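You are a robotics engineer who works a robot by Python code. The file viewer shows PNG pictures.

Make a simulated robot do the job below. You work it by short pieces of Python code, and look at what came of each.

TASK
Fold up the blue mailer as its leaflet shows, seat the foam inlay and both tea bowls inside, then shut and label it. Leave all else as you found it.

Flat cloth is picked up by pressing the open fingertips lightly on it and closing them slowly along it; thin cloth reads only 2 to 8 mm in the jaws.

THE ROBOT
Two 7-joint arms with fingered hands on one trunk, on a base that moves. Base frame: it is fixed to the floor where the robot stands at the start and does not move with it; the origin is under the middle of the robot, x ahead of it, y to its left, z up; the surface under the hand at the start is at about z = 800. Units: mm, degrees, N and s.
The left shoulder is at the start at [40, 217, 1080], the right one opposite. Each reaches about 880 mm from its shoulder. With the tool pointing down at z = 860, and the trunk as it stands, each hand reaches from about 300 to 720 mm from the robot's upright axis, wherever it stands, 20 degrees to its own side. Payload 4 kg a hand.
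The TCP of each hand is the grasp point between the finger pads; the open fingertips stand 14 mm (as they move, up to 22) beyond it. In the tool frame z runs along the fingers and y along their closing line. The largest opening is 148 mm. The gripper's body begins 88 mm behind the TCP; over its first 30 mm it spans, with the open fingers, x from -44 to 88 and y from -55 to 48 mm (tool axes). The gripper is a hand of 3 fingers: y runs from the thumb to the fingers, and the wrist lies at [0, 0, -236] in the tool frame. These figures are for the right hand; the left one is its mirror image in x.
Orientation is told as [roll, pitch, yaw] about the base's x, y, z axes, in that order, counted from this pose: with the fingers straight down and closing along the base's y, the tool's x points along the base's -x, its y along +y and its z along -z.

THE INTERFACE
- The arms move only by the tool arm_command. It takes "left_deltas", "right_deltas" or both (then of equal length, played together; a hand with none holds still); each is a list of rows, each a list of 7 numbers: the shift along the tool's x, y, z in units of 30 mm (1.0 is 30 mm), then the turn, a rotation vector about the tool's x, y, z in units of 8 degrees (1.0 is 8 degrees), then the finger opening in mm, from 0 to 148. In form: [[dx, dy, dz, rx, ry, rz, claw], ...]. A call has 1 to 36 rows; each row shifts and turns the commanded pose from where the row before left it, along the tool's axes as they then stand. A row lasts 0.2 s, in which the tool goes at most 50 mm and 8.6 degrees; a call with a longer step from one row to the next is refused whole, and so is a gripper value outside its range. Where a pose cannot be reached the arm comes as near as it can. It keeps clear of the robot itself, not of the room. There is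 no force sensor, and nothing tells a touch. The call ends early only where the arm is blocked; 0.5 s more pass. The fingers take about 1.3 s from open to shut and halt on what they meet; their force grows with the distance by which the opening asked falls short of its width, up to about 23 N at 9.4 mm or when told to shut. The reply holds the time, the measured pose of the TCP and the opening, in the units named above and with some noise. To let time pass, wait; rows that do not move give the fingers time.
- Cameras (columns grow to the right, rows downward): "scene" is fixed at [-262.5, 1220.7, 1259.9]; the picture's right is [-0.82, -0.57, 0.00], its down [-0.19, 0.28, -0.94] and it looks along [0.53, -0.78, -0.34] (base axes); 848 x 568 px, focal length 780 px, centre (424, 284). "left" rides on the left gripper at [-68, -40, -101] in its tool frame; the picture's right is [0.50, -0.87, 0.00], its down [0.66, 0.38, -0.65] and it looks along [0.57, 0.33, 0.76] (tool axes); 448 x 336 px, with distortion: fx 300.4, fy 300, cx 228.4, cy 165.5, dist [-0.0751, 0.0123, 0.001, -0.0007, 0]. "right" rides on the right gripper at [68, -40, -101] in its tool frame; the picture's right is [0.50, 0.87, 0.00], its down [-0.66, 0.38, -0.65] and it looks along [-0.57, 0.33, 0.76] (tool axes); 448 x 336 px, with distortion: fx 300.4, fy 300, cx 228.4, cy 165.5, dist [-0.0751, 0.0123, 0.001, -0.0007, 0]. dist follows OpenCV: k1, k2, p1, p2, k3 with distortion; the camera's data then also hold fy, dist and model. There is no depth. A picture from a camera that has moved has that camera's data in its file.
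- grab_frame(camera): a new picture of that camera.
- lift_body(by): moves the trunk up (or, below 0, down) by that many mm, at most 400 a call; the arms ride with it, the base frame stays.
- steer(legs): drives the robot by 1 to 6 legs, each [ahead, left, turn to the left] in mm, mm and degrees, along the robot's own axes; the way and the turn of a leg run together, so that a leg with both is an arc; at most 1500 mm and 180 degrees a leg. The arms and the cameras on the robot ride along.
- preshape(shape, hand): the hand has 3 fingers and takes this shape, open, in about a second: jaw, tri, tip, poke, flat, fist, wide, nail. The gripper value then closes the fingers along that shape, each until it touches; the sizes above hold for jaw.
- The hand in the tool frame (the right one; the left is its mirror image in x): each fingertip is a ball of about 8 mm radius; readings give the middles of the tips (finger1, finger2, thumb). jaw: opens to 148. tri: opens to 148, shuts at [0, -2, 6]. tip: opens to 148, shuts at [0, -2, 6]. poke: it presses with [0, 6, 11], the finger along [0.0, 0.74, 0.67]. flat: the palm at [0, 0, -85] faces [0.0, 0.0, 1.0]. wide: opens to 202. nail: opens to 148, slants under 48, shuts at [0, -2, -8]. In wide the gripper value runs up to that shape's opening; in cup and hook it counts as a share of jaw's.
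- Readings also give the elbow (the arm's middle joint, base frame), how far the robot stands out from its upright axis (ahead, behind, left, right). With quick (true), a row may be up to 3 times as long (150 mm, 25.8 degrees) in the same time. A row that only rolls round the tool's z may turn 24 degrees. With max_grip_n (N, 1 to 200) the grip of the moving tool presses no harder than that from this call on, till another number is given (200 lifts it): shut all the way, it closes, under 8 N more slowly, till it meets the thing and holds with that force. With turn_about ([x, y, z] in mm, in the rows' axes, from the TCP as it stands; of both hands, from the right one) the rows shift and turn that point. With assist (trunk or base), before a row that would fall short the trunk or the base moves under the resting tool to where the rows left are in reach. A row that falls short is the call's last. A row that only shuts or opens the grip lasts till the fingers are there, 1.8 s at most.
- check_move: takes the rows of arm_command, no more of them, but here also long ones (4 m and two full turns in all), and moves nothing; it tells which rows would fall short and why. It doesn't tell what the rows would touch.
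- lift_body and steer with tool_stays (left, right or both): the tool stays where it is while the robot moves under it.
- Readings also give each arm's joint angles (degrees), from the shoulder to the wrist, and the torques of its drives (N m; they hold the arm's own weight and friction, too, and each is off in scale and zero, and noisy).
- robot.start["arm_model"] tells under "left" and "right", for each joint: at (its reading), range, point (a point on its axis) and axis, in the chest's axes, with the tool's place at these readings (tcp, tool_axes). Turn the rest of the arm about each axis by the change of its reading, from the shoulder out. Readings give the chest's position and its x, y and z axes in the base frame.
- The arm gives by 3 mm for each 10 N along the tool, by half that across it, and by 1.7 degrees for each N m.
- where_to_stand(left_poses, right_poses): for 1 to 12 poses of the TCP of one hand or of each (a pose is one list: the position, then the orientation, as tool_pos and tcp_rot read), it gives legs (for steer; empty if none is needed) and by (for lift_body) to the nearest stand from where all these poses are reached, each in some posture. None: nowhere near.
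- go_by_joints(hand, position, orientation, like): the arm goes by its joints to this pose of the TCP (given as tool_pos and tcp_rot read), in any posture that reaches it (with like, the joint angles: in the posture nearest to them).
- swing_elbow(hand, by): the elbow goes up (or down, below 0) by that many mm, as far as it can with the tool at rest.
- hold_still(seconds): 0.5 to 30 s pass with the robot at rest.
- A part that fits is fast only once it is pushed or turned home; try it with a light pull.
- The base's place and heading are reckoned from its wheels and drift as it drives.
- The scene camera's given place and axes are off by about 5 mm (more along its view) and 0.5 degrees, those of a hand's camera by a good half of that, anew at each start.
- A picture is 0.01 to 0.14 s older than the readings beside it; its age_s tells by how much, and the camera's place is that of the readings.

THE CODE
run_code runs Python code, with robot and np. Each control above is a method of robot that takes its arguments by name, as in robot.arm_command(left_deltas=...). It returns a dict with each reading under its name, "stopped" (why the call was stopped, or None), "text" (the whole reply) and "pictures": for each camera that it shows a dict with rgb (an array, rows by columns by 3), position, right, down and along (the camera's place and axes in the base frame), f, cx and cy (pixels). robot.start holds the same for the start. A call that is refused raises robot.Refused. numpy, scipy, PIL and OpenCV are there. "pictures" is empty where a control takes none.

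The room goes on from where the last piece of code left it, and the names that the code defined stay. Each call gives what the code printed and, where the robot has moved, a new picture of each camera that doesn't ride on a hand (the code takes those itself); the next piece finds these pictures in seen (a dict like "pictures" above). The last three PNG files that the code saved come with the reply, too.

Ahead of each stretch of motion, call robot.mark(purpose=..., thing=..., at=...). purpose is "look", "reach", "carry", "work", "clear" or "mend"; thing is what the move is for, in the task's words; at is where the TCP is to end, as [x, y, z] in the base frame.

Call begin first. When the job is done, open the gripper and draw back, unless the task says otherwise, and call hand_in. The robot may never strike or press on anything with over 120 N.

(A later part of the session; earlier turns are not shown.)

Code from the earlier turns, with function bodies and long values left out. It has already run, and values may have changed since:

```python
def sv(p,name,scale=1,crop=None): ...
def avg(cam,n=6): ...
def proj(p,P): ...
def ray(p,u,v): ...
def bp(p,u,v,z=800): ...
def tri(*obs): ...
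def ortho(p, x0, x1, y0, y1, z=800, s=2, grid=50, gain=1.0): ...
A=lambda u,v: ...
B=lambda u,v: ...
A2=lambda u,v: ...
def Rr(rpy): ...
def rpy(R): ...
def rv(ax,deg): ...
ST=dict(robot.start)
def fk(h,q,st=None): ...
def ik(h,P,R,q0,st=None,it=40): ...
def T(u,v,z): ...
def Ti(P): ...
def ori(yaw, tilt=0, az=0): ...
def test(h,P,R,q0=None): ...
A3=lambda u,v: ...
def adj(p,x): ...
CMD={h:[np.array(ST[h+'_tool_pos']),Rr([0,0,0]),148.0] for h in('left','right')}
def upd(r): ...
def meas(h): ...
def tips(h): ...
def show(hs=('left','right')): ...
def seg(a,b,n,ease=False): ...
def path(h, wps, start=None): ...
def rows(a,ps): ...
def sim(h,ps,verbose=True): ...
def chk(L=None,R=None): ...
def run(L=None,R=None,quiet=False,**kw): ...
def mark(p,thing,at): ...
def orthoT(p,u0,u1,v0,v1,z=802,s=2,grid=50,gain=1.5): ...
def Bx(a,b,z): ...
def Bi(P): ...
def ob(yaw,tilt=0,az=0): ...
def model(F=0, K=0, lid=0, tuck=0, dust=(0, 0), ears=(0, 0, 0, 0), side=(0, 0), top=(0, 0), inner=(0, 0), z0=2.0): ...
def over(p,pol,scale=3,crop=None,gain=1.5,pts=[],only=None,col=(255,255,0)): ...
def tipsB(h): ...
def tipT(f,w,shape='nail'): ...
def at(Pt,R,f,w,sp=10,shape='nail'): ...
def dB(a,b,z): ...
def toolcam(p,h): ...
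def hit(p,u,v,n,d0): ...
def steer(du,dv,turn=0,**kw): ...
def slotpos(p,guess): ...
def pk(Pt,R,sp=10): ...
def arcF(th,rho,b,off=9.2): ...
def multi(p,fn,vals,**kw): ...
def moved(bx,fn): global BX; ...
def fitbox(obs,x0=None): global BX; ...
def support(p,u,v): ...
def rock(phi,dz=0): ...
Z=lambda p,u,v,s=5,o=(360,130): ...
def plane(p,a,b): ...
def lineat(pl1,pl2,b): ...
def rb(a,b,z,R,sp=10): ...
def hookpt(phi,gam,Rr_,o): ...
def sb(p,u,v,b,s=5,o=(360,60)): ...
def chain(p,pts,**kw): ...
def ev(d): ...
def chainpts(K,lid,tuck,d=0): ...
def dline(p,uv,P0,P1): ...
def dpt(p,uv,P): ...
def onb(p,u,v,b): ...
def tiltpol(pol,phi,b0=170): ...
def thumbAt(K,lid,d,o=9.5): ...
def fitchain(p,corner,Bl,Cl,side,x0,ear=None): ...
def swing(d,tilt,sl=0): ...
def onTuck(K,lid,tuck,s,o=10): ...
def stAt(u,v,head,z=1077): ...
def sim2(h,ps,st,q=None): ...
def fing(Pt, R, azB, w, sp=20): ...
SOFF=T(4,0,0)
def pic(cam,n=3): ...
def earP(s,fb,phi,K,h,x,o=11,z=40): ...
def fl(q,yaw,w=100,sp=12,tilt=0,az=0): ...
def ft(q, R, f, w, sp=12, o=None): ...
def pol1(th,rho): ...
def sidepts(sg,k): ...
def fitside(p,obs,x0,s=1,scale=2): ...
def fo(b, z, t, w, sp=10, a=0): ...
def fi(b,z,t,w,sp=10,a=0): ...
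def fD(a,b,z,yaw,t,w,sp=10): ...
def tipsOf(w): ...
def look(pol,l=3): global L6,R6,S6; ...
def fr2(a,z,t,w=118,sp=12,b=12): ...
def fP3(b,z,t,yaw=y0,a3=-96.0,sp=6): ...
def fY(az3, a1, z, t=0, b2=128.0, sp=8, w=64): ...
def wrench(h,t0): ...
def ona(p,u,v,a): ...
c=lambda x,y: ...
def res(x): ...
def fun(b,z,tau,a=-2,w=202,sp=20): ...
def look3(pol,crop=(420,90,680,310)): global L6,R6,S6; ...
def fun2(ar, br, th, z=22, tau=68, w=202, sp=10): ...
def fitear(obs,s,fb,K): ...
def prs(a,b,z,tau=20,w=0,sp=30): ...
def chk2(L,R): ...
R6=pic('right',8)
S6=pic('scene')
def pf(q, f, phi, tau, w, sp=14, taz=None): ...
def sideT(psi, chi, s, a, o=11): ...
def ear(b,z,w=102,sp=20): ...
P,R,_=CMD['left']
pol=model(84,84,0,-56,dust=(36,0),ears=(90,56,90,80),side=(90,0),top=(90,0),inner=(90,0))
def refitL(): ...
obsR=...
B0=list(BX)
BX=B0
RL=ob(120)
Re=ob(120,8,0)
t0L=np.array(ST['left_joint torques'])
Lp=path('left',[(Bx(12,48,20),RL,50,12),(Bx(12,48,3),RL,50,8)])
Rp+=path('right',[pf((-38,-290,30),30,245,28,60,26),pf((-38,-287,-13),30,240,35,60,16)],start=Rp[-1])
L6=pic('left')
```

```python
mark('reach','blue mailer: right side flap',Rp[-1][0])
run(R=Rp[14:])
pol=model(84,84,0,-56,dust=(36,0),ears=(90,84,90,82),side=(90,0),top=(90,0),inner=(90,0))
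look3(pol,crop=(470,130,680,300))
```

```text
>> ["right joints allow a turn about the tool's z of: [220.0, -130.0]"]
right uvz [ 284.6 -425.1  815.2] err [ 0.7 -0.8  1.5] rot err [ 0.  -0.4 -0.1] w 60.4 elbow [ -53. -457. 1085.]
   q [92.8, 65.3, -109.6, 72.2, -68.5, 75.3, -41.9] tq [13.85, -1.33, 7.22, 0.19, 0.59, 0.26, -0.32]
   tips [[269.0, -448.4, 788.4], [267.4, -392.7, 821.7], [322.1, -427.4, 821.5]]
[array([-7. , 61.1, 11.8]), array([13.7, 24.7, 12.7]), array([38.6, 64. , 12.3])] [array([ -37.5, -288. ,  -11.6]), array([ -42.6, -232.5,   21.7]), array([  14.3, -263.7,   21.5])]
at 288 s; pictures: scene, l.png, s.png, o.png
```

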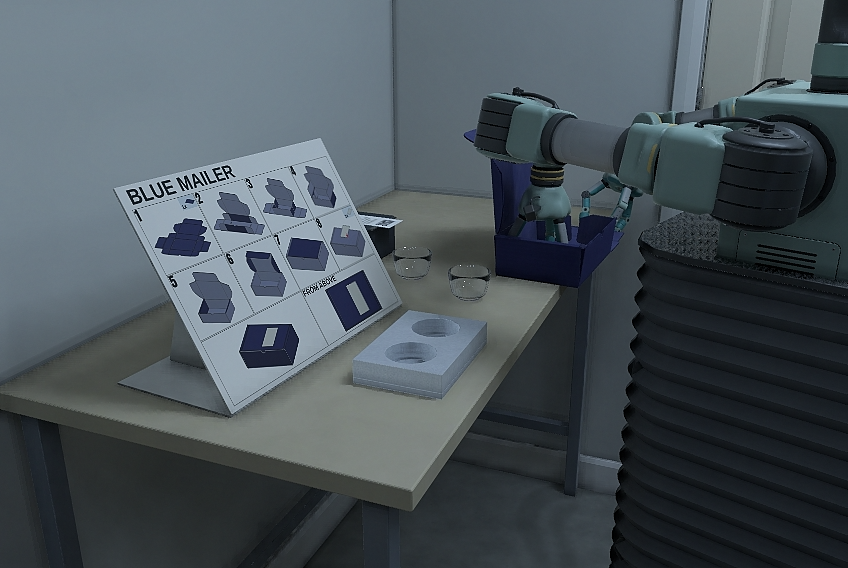

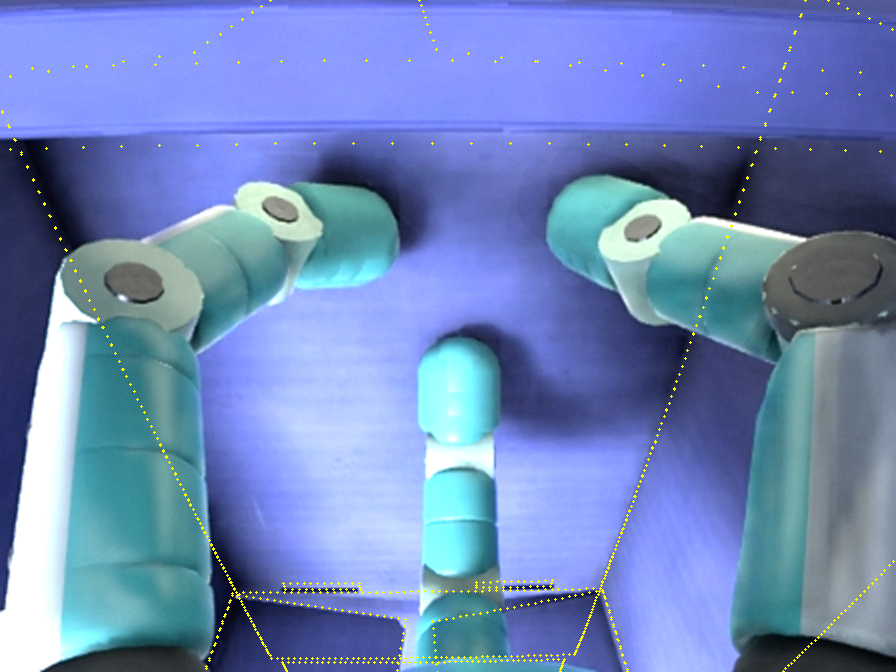

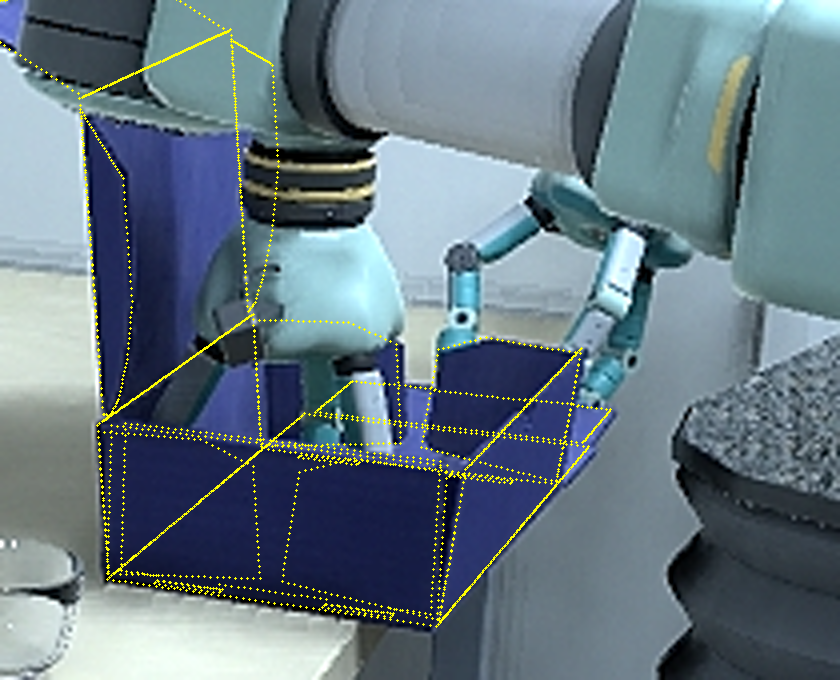

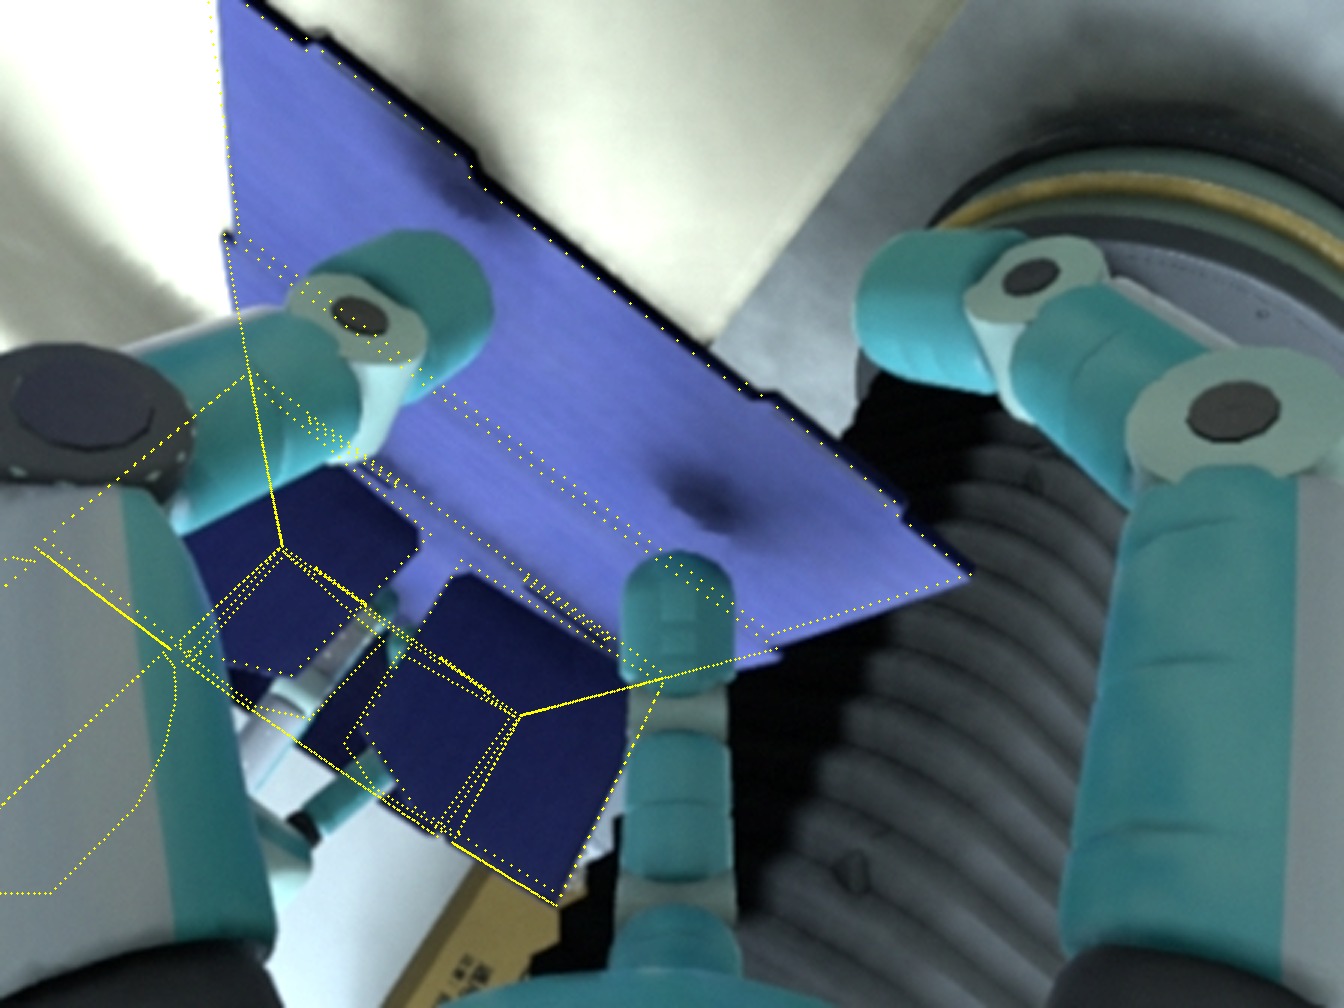

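```python
def fpts(p,f,w):
    # rough finger centre line: tip, distal joint, knuckle, base
    r=8+w/2; u=np.array([np.cos(np.radians(f)),np.sin(np.radians(f)),0]); z=np.array([0,0,1.])
    rk=np.interp(w,[0,60,100,148],[48,57,61,62]); zk=np.interp(w,[0,60,100,148],[-38,-39,-40,-42])
    K=[r*u+6*z,rk*u+zk*z,35*u-90*z]
    return np.array([Bi(p[0]+p[1]@(K[i]+(K[i+1]-K[i])*t)) for i in(0,1) for t in np.linspace(0,1,9)])
def dside(X,psi,chi):
    H1=np.array([116,1.2]);H2=H1+73*ev(psi);H3=H2+6*ev(psi+min(chi,90));E=H3+72.5*ev(psi+chi); q=np.c_[-X[:,1],X[:,2]]; D=[]
    for A,B in((H1,H2),(H2,H3),(H3,E)):
        t=np.clip((q-A)@(B-A)/((B-A)@(B-A)),0,1); D.append(np.hypot(np.linalg.norm(q-A-t[:,None]*(B-A),axis=1),np.maximum(0,np.abs(X[:,0])-76)))
    return np.min(D,0)
sched=[(p,0,59,-38,np.interp(p,[0,25,90],[240,240,188]),35,60) for p in range(0,91,10)]+[(90,15,58,-36,178,33,60),(90,30,57,-34,165,29,60),(90,45,56,-32,148,24,60),(90,60,55,-30,130,19,66),(90,75,54,-28,112,14,70),(90,88,53,-26,95,10,76)]
for p,c,s,a,ph,t,w in sched:
    W=pf(sideT(p,c,s,a),30,ph,t,w)
    print(p,c,[dside(fpts(W,f,w),p,c).min().round(1) for f in(30,150,270)],[fpts(W,f,w)[0].round().tolist() for f in (150,270)])
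```

```text
0 0 [np.float64(1.3), np.float64(21.7), np.float64(21.7)] [[-43.0, -197.0, 23.0], [14.0, -230.0, 23.0]]
10 0 [np.float64(4.0), np.float64(31.1), np.float64(25.4)] [[-43.0, -197.0, 47.0], [14.0, -230.0, 47.0]]
20 0 [np.float64(6.9), np.float64(39.2), np.float64(27.9)] [[-43.0, -193.0, 71.0], [14.0, -225.0, 71.0]]
30 0 [np.float64(9.3), np.float64(45.9), np.float64(27.5)] [[-39.0, -184.0, 93.0], [15.0, -221.0, 93.0]]
40 0 [np.float64(11.0), np.float64(50.5), np.float64(22.2)] [[-31.0, -172.0, 114.0], [18.0, -216.0, 114.0]]
50 0 [np.float64(11.0), np.float64(52.3), np.float64(16.1)] [[-23.0, -158.0, 133.0], [19.0, -208.0, 133.0]]
60 0 [np.float64(11.0), np.float64(50.9), np.float64(16.6)] [[-16.0, -142.0, 148.0], [19.0, -198.0, 148.0]]
70 0 [np.float64(11.0), np.float64(46.3), np.float64(23.4)] [[-9.0, -124.0, 160.0], [18.0, -185.0, 160.0]]
80 0 [np.float64(11.0), np.float64(40.0), np.float64(32.4)] [[-2.0, -106.0, 168.0], [16.0, -170.0, 168.0]]
90 0 [np.float64(11.0), np.float64(34.0), np.float64(41.8)] [[4.0, -88.0, 172.0], [13.0, -153.0, 172.0]]
90 15 [np.float64(11.0), np.float64(26.1), np.float64(52.8)] [[13.0, -79.0, 170.0], [11.0, -145.0, 170.0]]
90 30 [np.float64(11.0), np.float64(19.8), np.float64(63.5)] [[23.0, -75.0, 162.0], [6.0, -139.0, 162.0]]
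90 45 [np.float64(11.0), np.float64(27.2), np.float64(66.6)] [[30.0, -80.0, 149.0], [-5.0, -135.0, 149.0]]
90 60 [np.float64(11.0), np.float64(39.2), np.float64(62.0)] [[35.0, -90.0, 134.0], [-20.0, -136.0, 134.0]]
90 75 [np.float64(11.0), np.float64(37.5), np.float64(45.0)] [[30.0, -105.0, 116.0], [-39.0, -133.0, 116.0]]
90 88 [np.float64(11.0), np.float64(25.7), np.float64(28.0)] [[20.0, -122.0, 99.0], [-60.0, -129.0, 99.0]]
at 288 s; pictures: none, as the robot has not moved
```

```python
t0R=np.array(ST['right_joint torques'])
wp=[pf((-38,-256,-15),30,240,35,60,10)]+[pf(sideT(min(p,89),c,s,a),30,ph,t,w,14) for p,c,s,a,ph,t,w in sched[1:10]]
Rp=path('right',wp); chk(R=Rp)
mark('work','blue mailer: right outer wall up',wp[-1][0])
run(R=Rp); print(wrench('left',t0L))
pol=model(84,84,0,-56,dust=(36,0),ears=(90,90,90,90),side=(90,89),top=(90,0),inner=(90,0))
look3(pol,crop=(470,130,680,300))
```

```text
right 23 rows; ik err 0.2 elbow v -462.0 -451.0 z 1081.0 end [ -63. -451. 1161.] q [ 118.   64. -111.  123. -119.   71.   81.]
   every row is in reach
>> ["right joints allow a turn about the tool's z of: [90.0, -260.0]"]
right uvz [ 306.6 -289.7  966.8] err [ 0.7 -1.8  1.1] rot err [ 0.1 -0.   0.1] w 59.4 elbow [ -64. -452. 1166.]
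   q [121.3, 64.6, -113.1, 123.2, -117.6, 69.9, 81.7] tq [11.65, -6.84, 7.89, -0.33, -0.06, -0.16, -0.3]
   tips [[280.4, -292.2, 940.4], [321.4, -256.2, 973.5], [328.1, -320.6, 972.8]]
(array([ 2.1,  2.3, 26.1]), array([ 0.75, -0.17,  0.11]))
[array([-6.8, 61.1, 11.8]), array([14.2, 24.6, 12.2]), array([38.7, 64. , 12.3])] [array([ -35.8, -131.4,  140.4]), array([  2.9, -92.9, 173.5]), array([  13.6, -156.9,  172.8])]
at 293 s; pictures: scene, l.png, s.png, o.png
```

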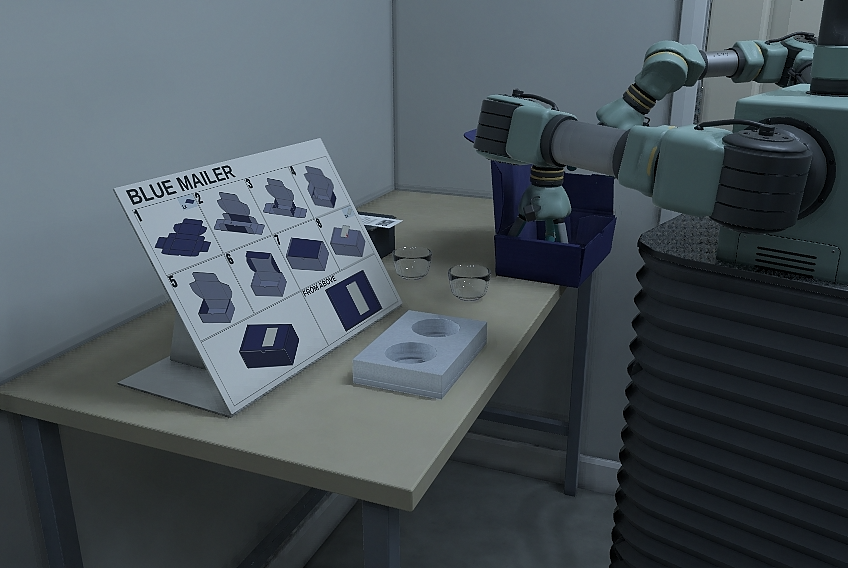

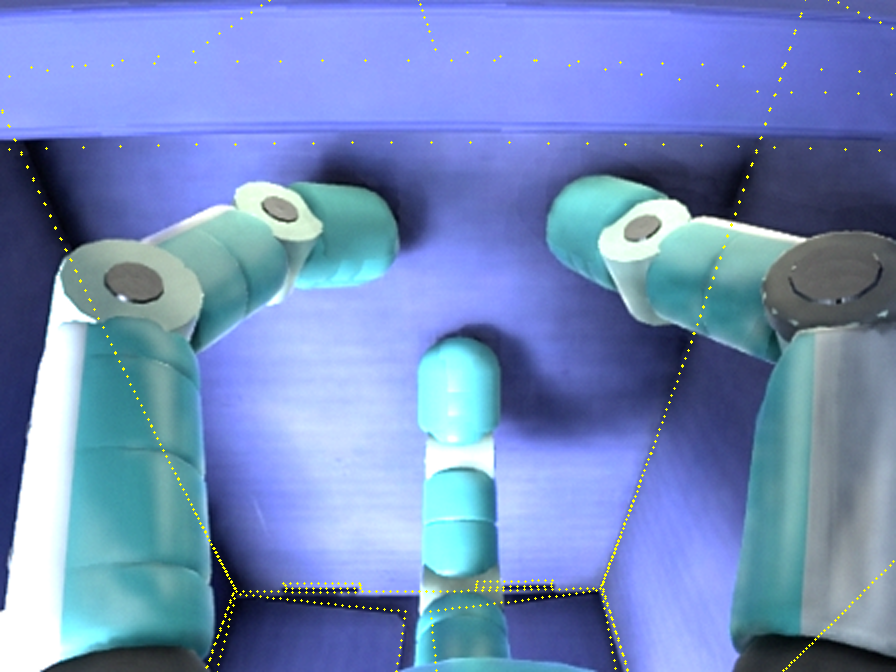

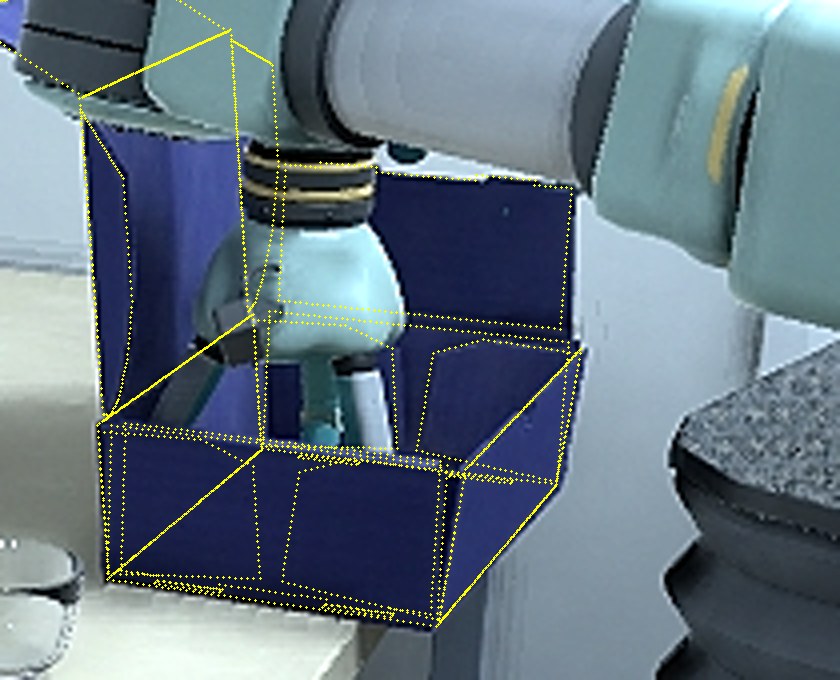

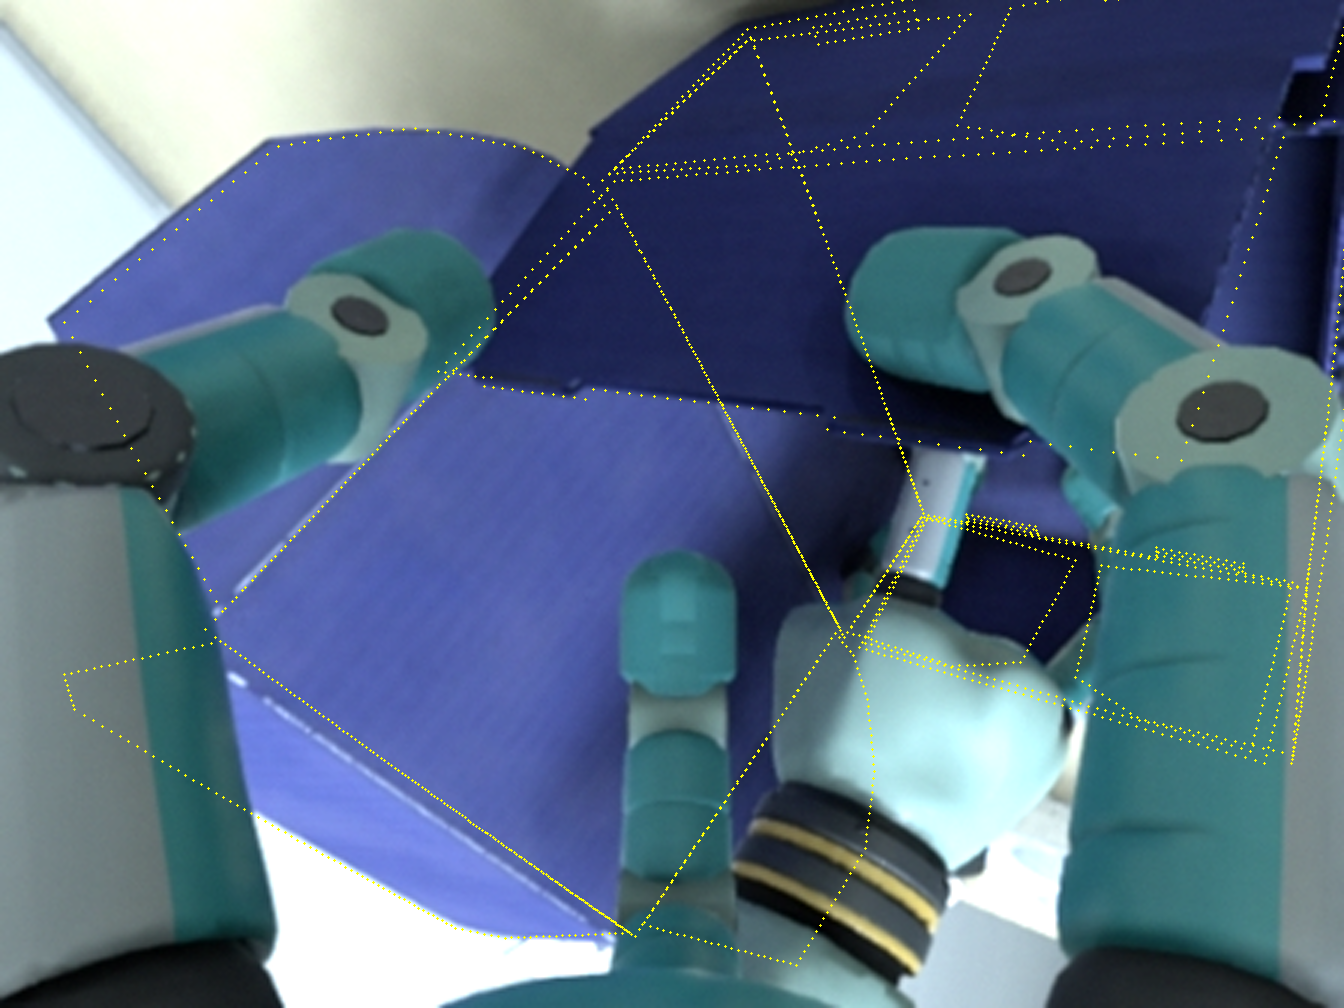

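```python
wp=[pf(sideT(p,c,s,a),30,ph,t,w,12) for p,c,s,a,ph,t,w in sched[10:15]]
Rp=path('right',wp); chk(R=Rp)
chk(R=Rp+path('right',[pf(sideT(*sched[15][:4]),30,*sched[15][4:],12),pf((-25,-60,45),30,92,0,76)],start=Rp[-1]))
mark('work','blue mailer: right inner wall over',wp[-1][0])
run(R=Rp); print(wrench('left',t0L))
pol=model(84,84,0,-56,dust=(36,0),ears=(90,90,90,90),side=(90,90),top=(90,40),inner=(90,35))
look3(pol,crop=(470,130,680,300))
```

```text
right 16 rows; ik err 0.3 elbow v -444.0 -382.0 z 1174.0 end [  75. -382. 1190.] q [ 114.   39. -112.  107. -119.  103.  146.]
   every row is in reach
right 23 rows; ik err 0.3 elbow v -444.0 -382.0 z 1127.0 end [  57. -410. 1127.] q [ 101.   46. -106.  102. -113.   97.  159.]
   every row is in reach
>> ["right joints allow a turn about the tool's z of: [50.0, -240.0]"]
right uvz [ 305.4 -260.6  919.3] err [ 0.1 -0.1  2.7] rot err [-0.1 -0.3 -0.3] w 70.4 elbow [  74. -382. 1196.]
   q [113.7, 40.3, -111.6, 108.3, -119.8, 103.7, 147.3] tq [15.68, -3.23, 7.5, -0.6, 0.05, 0.17, -0.25]
   tips [[292.5, -220.8, 902.7], [347.7, -270.8, 918.5], [277.1, -293.6, 918.6]]
(array([ 1.6,  2.1, 25.7]), array([ 0.68, -0.23,  0.17]))
[array([-7. , 61. , 11.8]), array([14.1, 24.6, 12.2]), array([38.6, 63.9, 12.3])] [array([-28.2, -59.5, 102.7]), array([  30. , -105.9,  118.5]), array([ -39. , -133. ,  118.6])]
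at 297 s; pictures: scene, l.png, s.png, o.png
```

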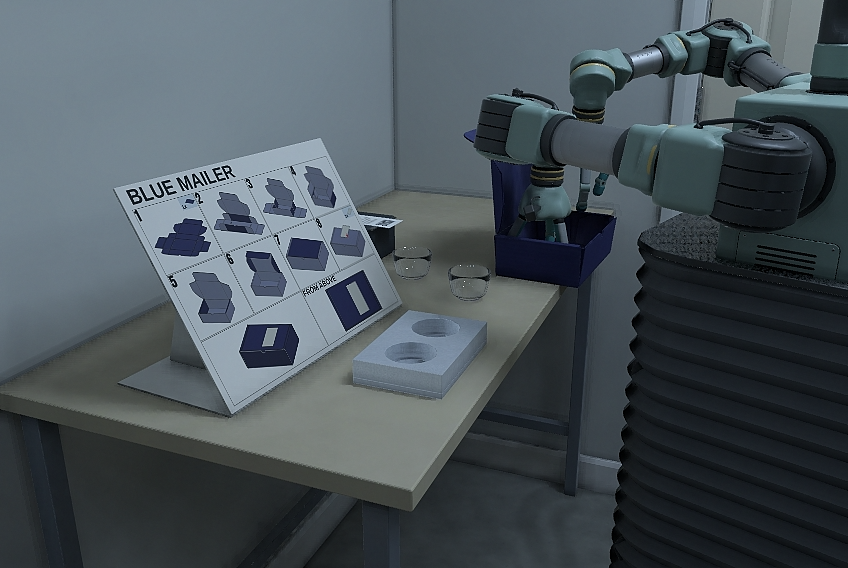

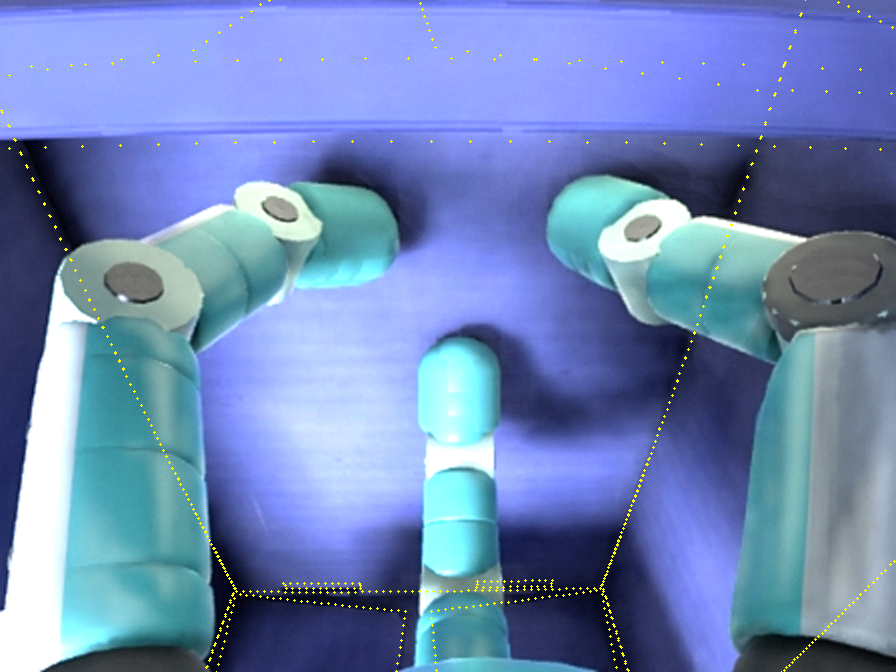

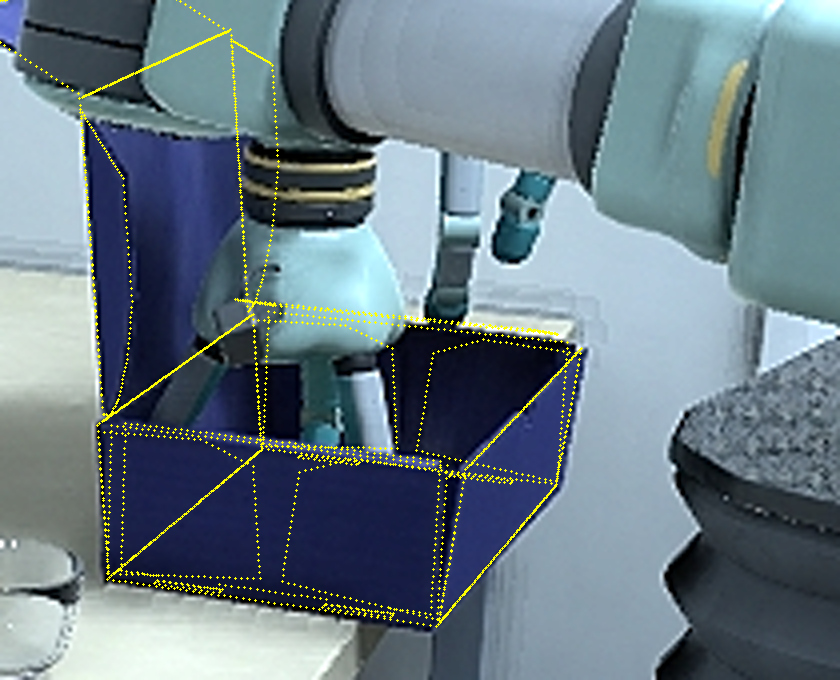

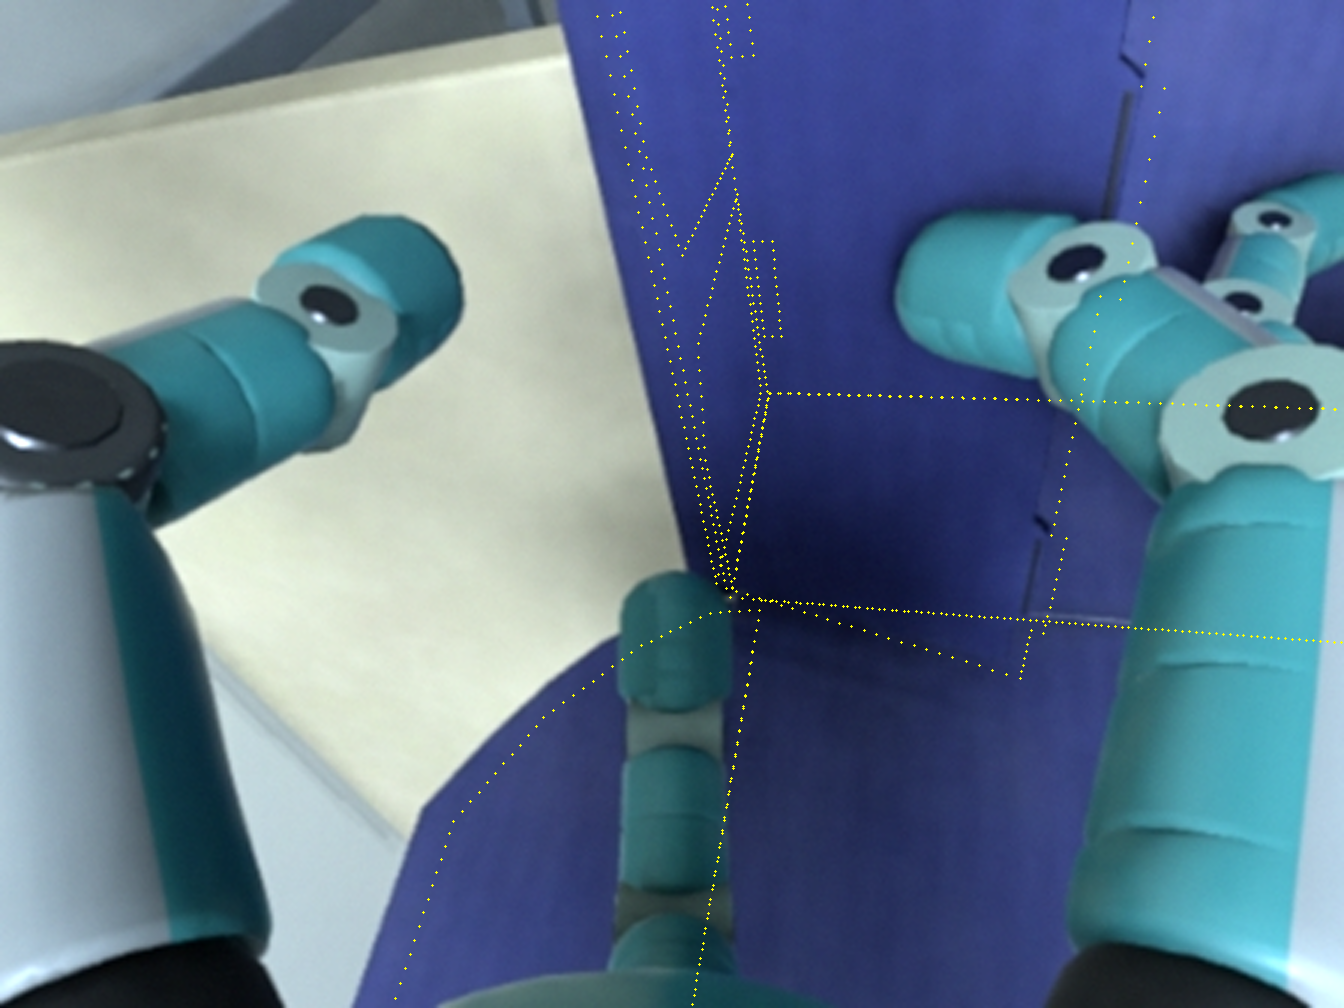

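```python
wp=[pf((-25,-58.5,87),30,96,8,79,10),pf((-24,-59.5,72),30,90,2,79,8),pf((-24,-60,52),30,90,0,79,8)]
Rp=path('right',wp); chk(R=Rp)
mark('work','blue mailer: right inner wall down',wp[-1][0])
run(R=Rp); print(wrench('left',t0L))
pol=model(84,84,0,-56,dust=(36,0),ears=(90,90,90,90),side=(90,90),top=(90,65),inner=(90,60))
look3(pol,crop=(470,130,680,300))
```

```text
right 10 rows; ik err 0.2 elbow v -412.0 -386.0 z 1131.0 end [  57. -412. 1131.] q [ 102.   46. -106.  102. -113.   98.  161.]
   every row is in reach
>> ["right joints allow a turn about the tool's z of: [10.0, -330.0]"]
right uvz [ 294.7 -270.1  859.6] err [ 1.  -1.1  1.6] rot err [ 0.2 -0.1  0.1] w 78.9 elbow [  55. -411. 1131.]
   q [101.8, 47.0, -104.9, 102.4, -113.7, 98.7, 160.5] tq [15.59, -2.4, 7.34, 0.41, -0.13, 0.21, -0.25]
   tips [[297.9, -222.8, 853.9], [332.9, -296.7, 853.7], [252.8, -291.4, 853.1]]
(array([ 1.1,  2.2, 25.3]), array([ 0.74, -0.56,  0.13]))
[array([-7. , 61. , 11.8]), array([14.1, 24.6, 12.2]), array([38.6, 63.9, 12.3])] [array([-22.6, -61.1,  53.9]), array([  16.8, -132.6,   53.7]), array([ -63.4, -132.4,   53.1])]
at 300 s; pictures: scene, l.png, s.png, o.png
```

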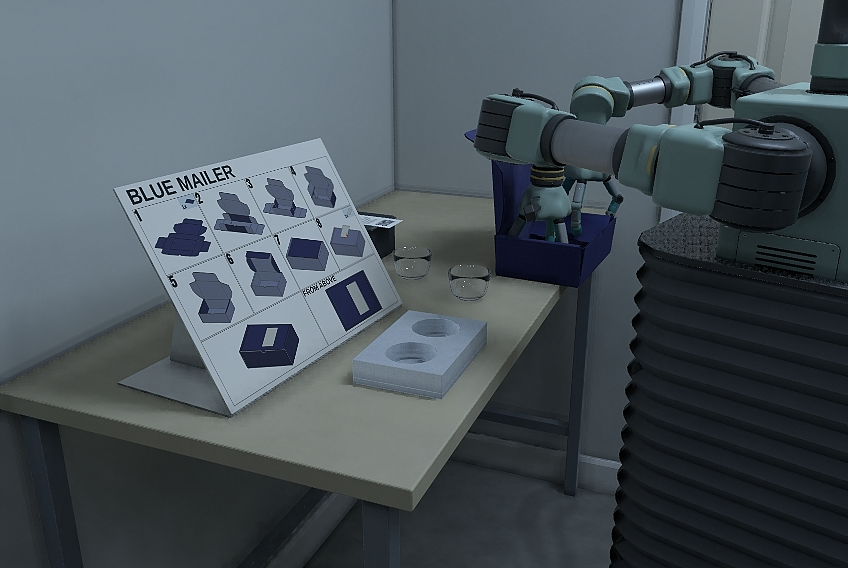

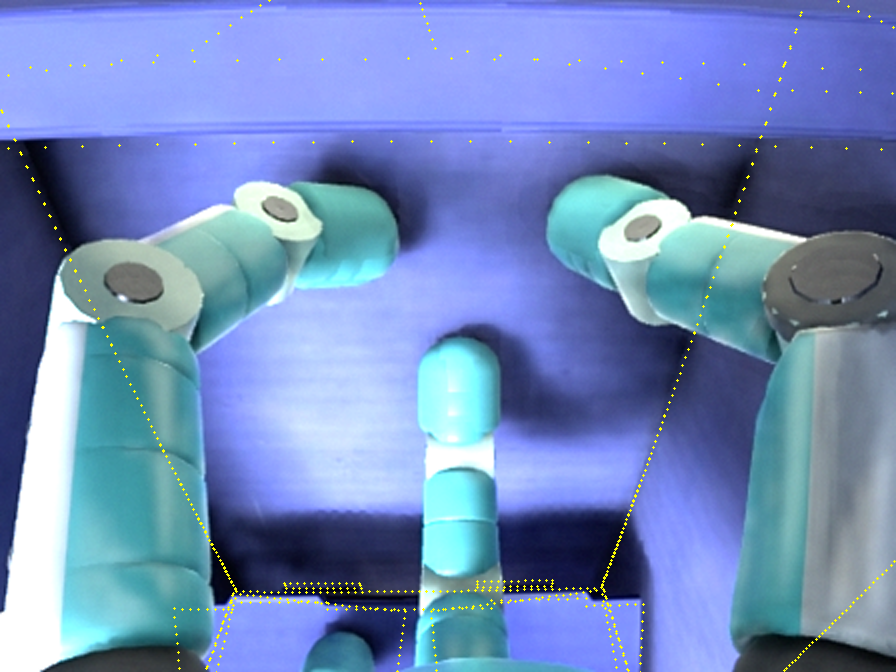

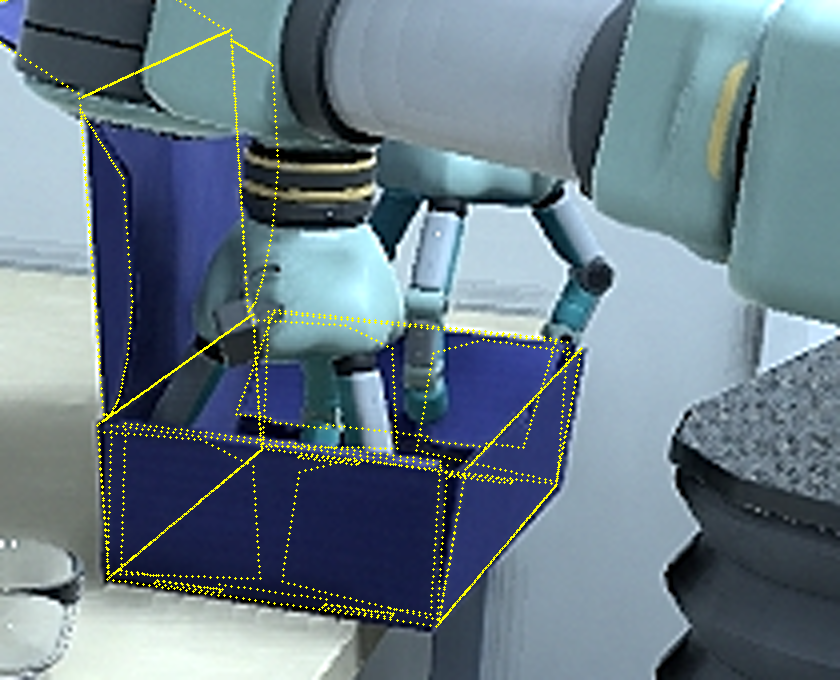

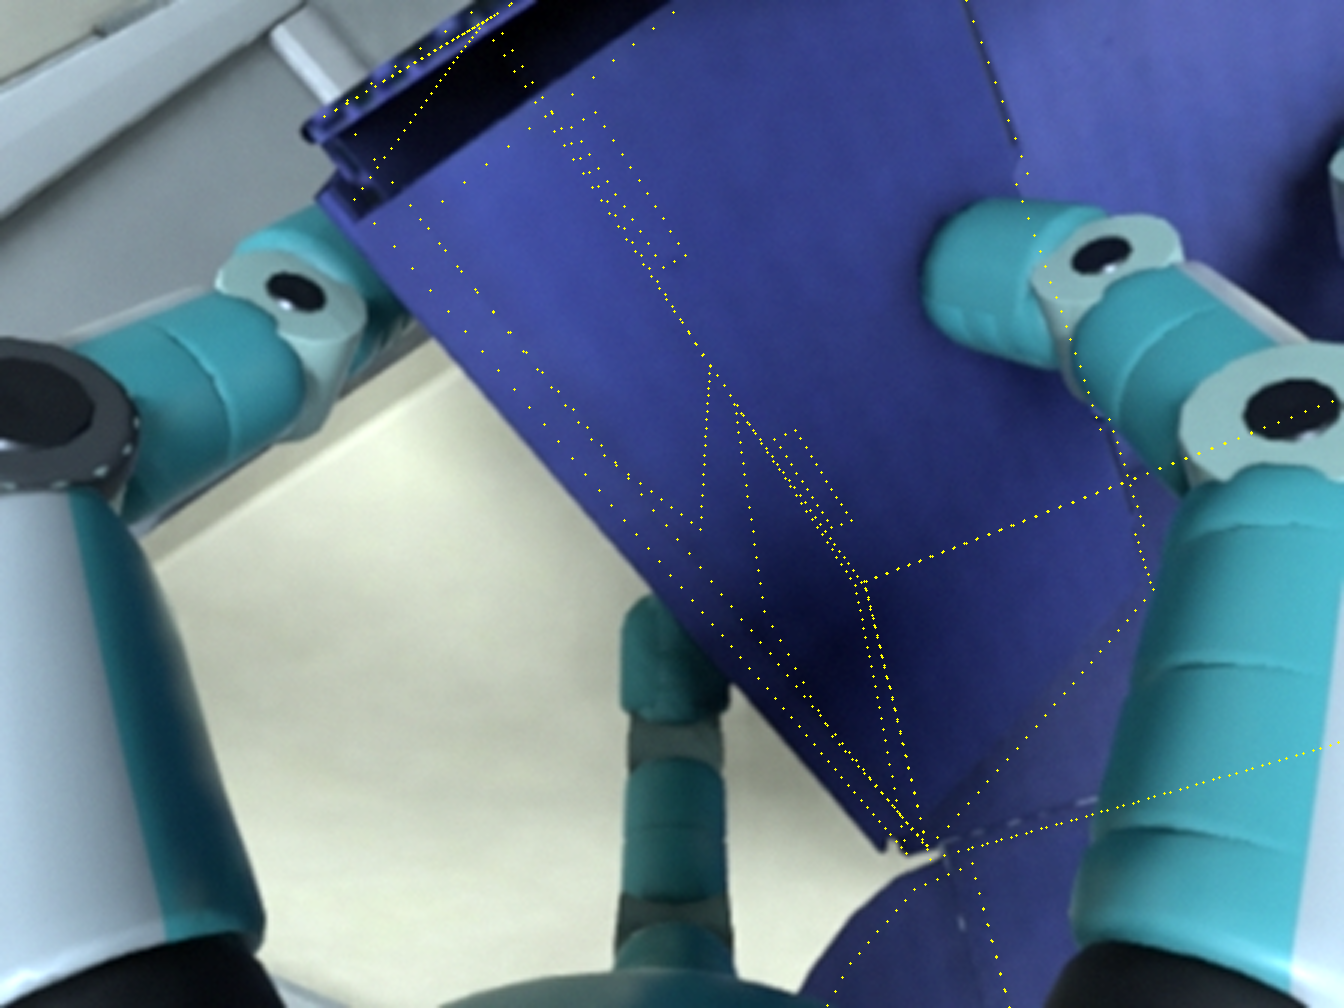

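```python
t0R=np.array(ST['right_joint torques'])
Rv=CMD['right'][1]
Rp=path('right',[(Bx(-24,-108.5,54),Rv,66,4),(Bx(-24,-111,50),Rv,0,3)])
Rp=[Rp[0]]+[[p[0],p[1],0.] for p in Rp[1:]]+[[Bx(-24,-112.5,47),Rv,0.]]*3
mark('work','blue mailer: right inner wall against the ears',Rp[-1][0])
run(R=Rp,max_grip_n=200); print(wrench('right',t0R),wrench('left',t0L))
pol=model(84,84,0,-56,dust=(36,0),ears=(90,90,90,90),side=(90,90),top=(90,90),inner=(90,90))
look3(pol,crop=(470,130,680,300))
```

```text
>> ["right joints allow a turn about the tool's z of: [10.0, -330.0]"]
right uvz [ 293.7 -273.4  847.6] err [0.4 0.7 0.6] rot err [-0.1  0.  -0.1] w 49.7 elbow [  51. -415. 1124.]
   q [100.5, 47.4, -105.2, 102.4, -114.6, 97.6, 160.7] tq [17.51, -0.73, 7.74, 0.33, -0.16, 0.4, -0.28]
   tips [[295.8, -239.9, 842.6], [317.6, -289.9, 843.0], [267.6, -285.7, 843.4]]
(array([ 4.3,  2.9, -4.4]), array([-0.2 ,  0.62, -0.09])) (array([-0. ,  1.7, 25.4]), array([ 0.86, -0.81,  0.1 ]))
[array([-7. , 61. , 11.8]), array([14.1, 24.5, 12.2]), array([38.6, 63.9, 12.2])] [array([-23.7, -78.3,  42.6]), array([   1.2, -126.8,   43. ]), array([ -49. , -125.7,   43.4])]
at 302 s; pictures: scene, l.png, s.png, o.png
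```

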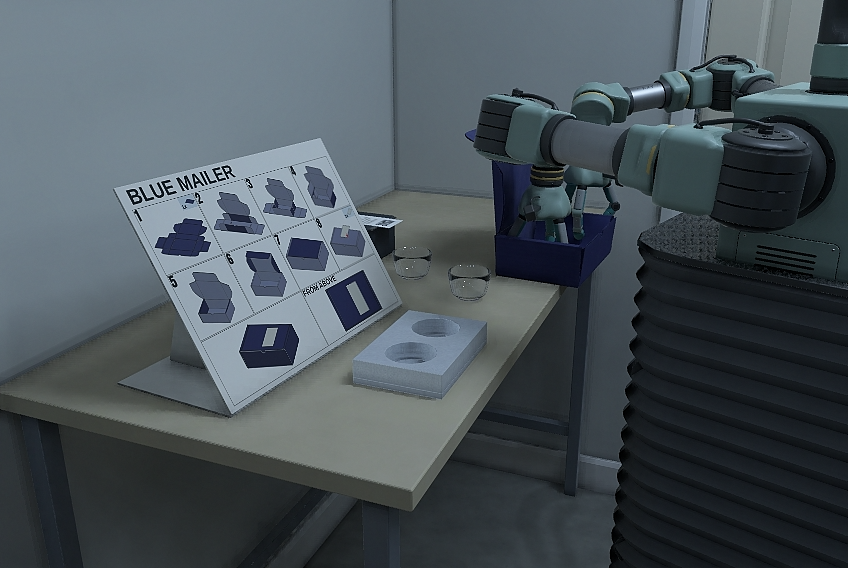

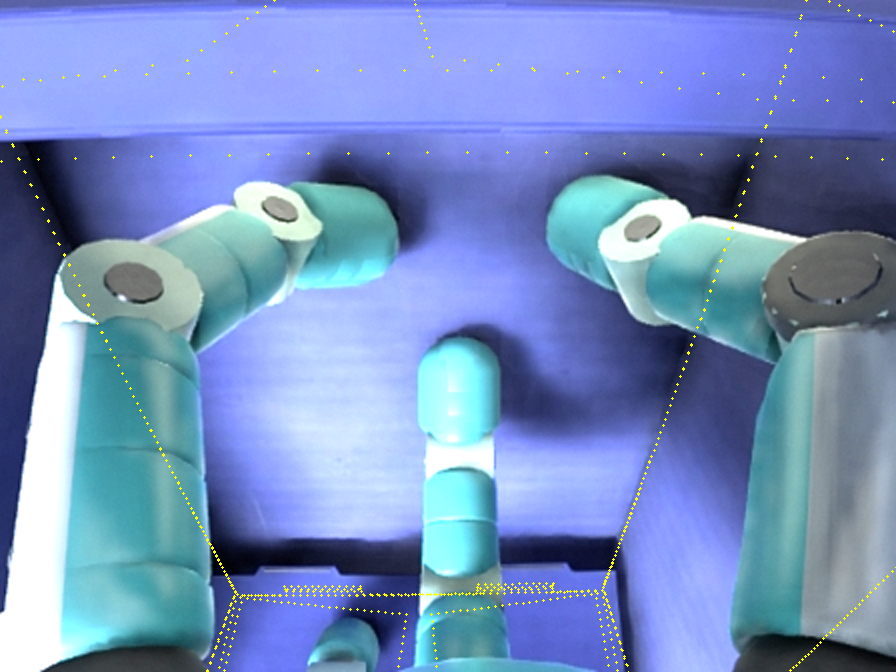

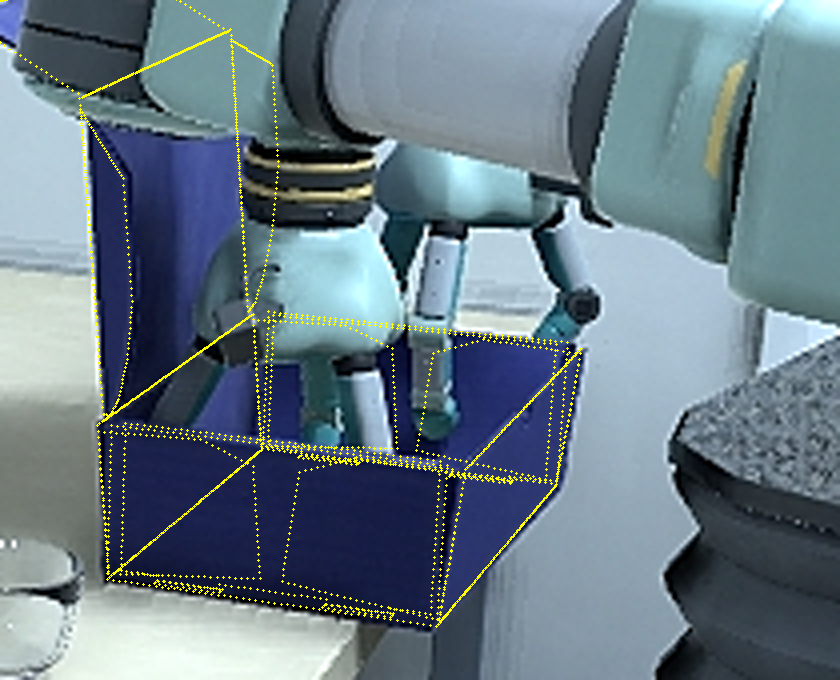

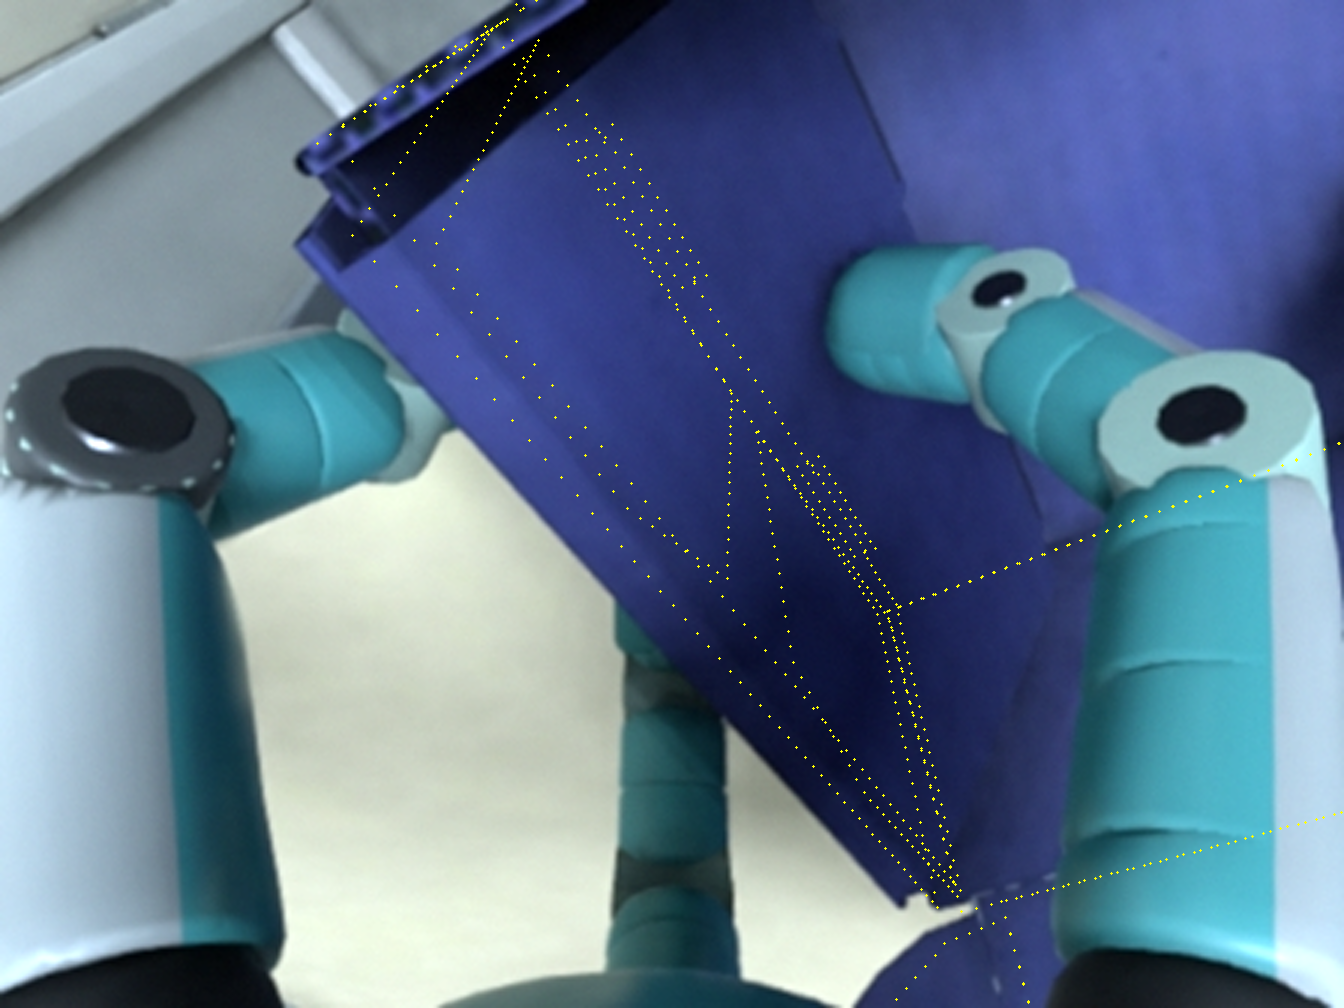

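```python
Rp=[[Bx(-24,-111.5,45),Rv,0.],[Bx(-24,-111,43),Rv,0.]]+[[Bx(-24,-111,42),Rv,0.]]*6
run(R=Rp); print(wrench('right',t0R),wrench('left',t0L))
look3(pol,crop=(470,130,680,300))
```

```text
>> ["right joints allow a turn about the tool's z of: [10.0, -330.0]"]
right uvz [ 294.1 -275.8  842.9] err [ 0.6 -3.3  0.9] rot err [-0.3  0.1 -0.1] w 30.7 elbow [  55. -416. 1122.]
   q [100.0, 47.3, -105.3, 102.2, -114.9, 97.3, 160.9] tq [16.21, -4.76, 9.2, 1.41, 1.19, -0.39, -0.24]
   tips [[295.2, -254.8, 839.9], [304.0, -285.8, 840.9], [276.8, -284.6, 838.8]]
(array([-2.3, -5.4, -1.7]), array([-0.59, -0.18, -0.02])) (array([ 1.2,  2.1, 25.2]), array([ 0.9 , -0.39,  0.2 ]))
[array([-7. , 60.9, 11.8]), array([14.1, 24.5, 12.2]), array([39.9, 64.3, 12.1])] [array([-23.4, -93.2,  39.9]), array([ -12.6, -123.5,   40.9]), array([ -39.9, -124.1,   38.8])]
at 304 s; pictures: scene, l.png, s.png, o.png
```

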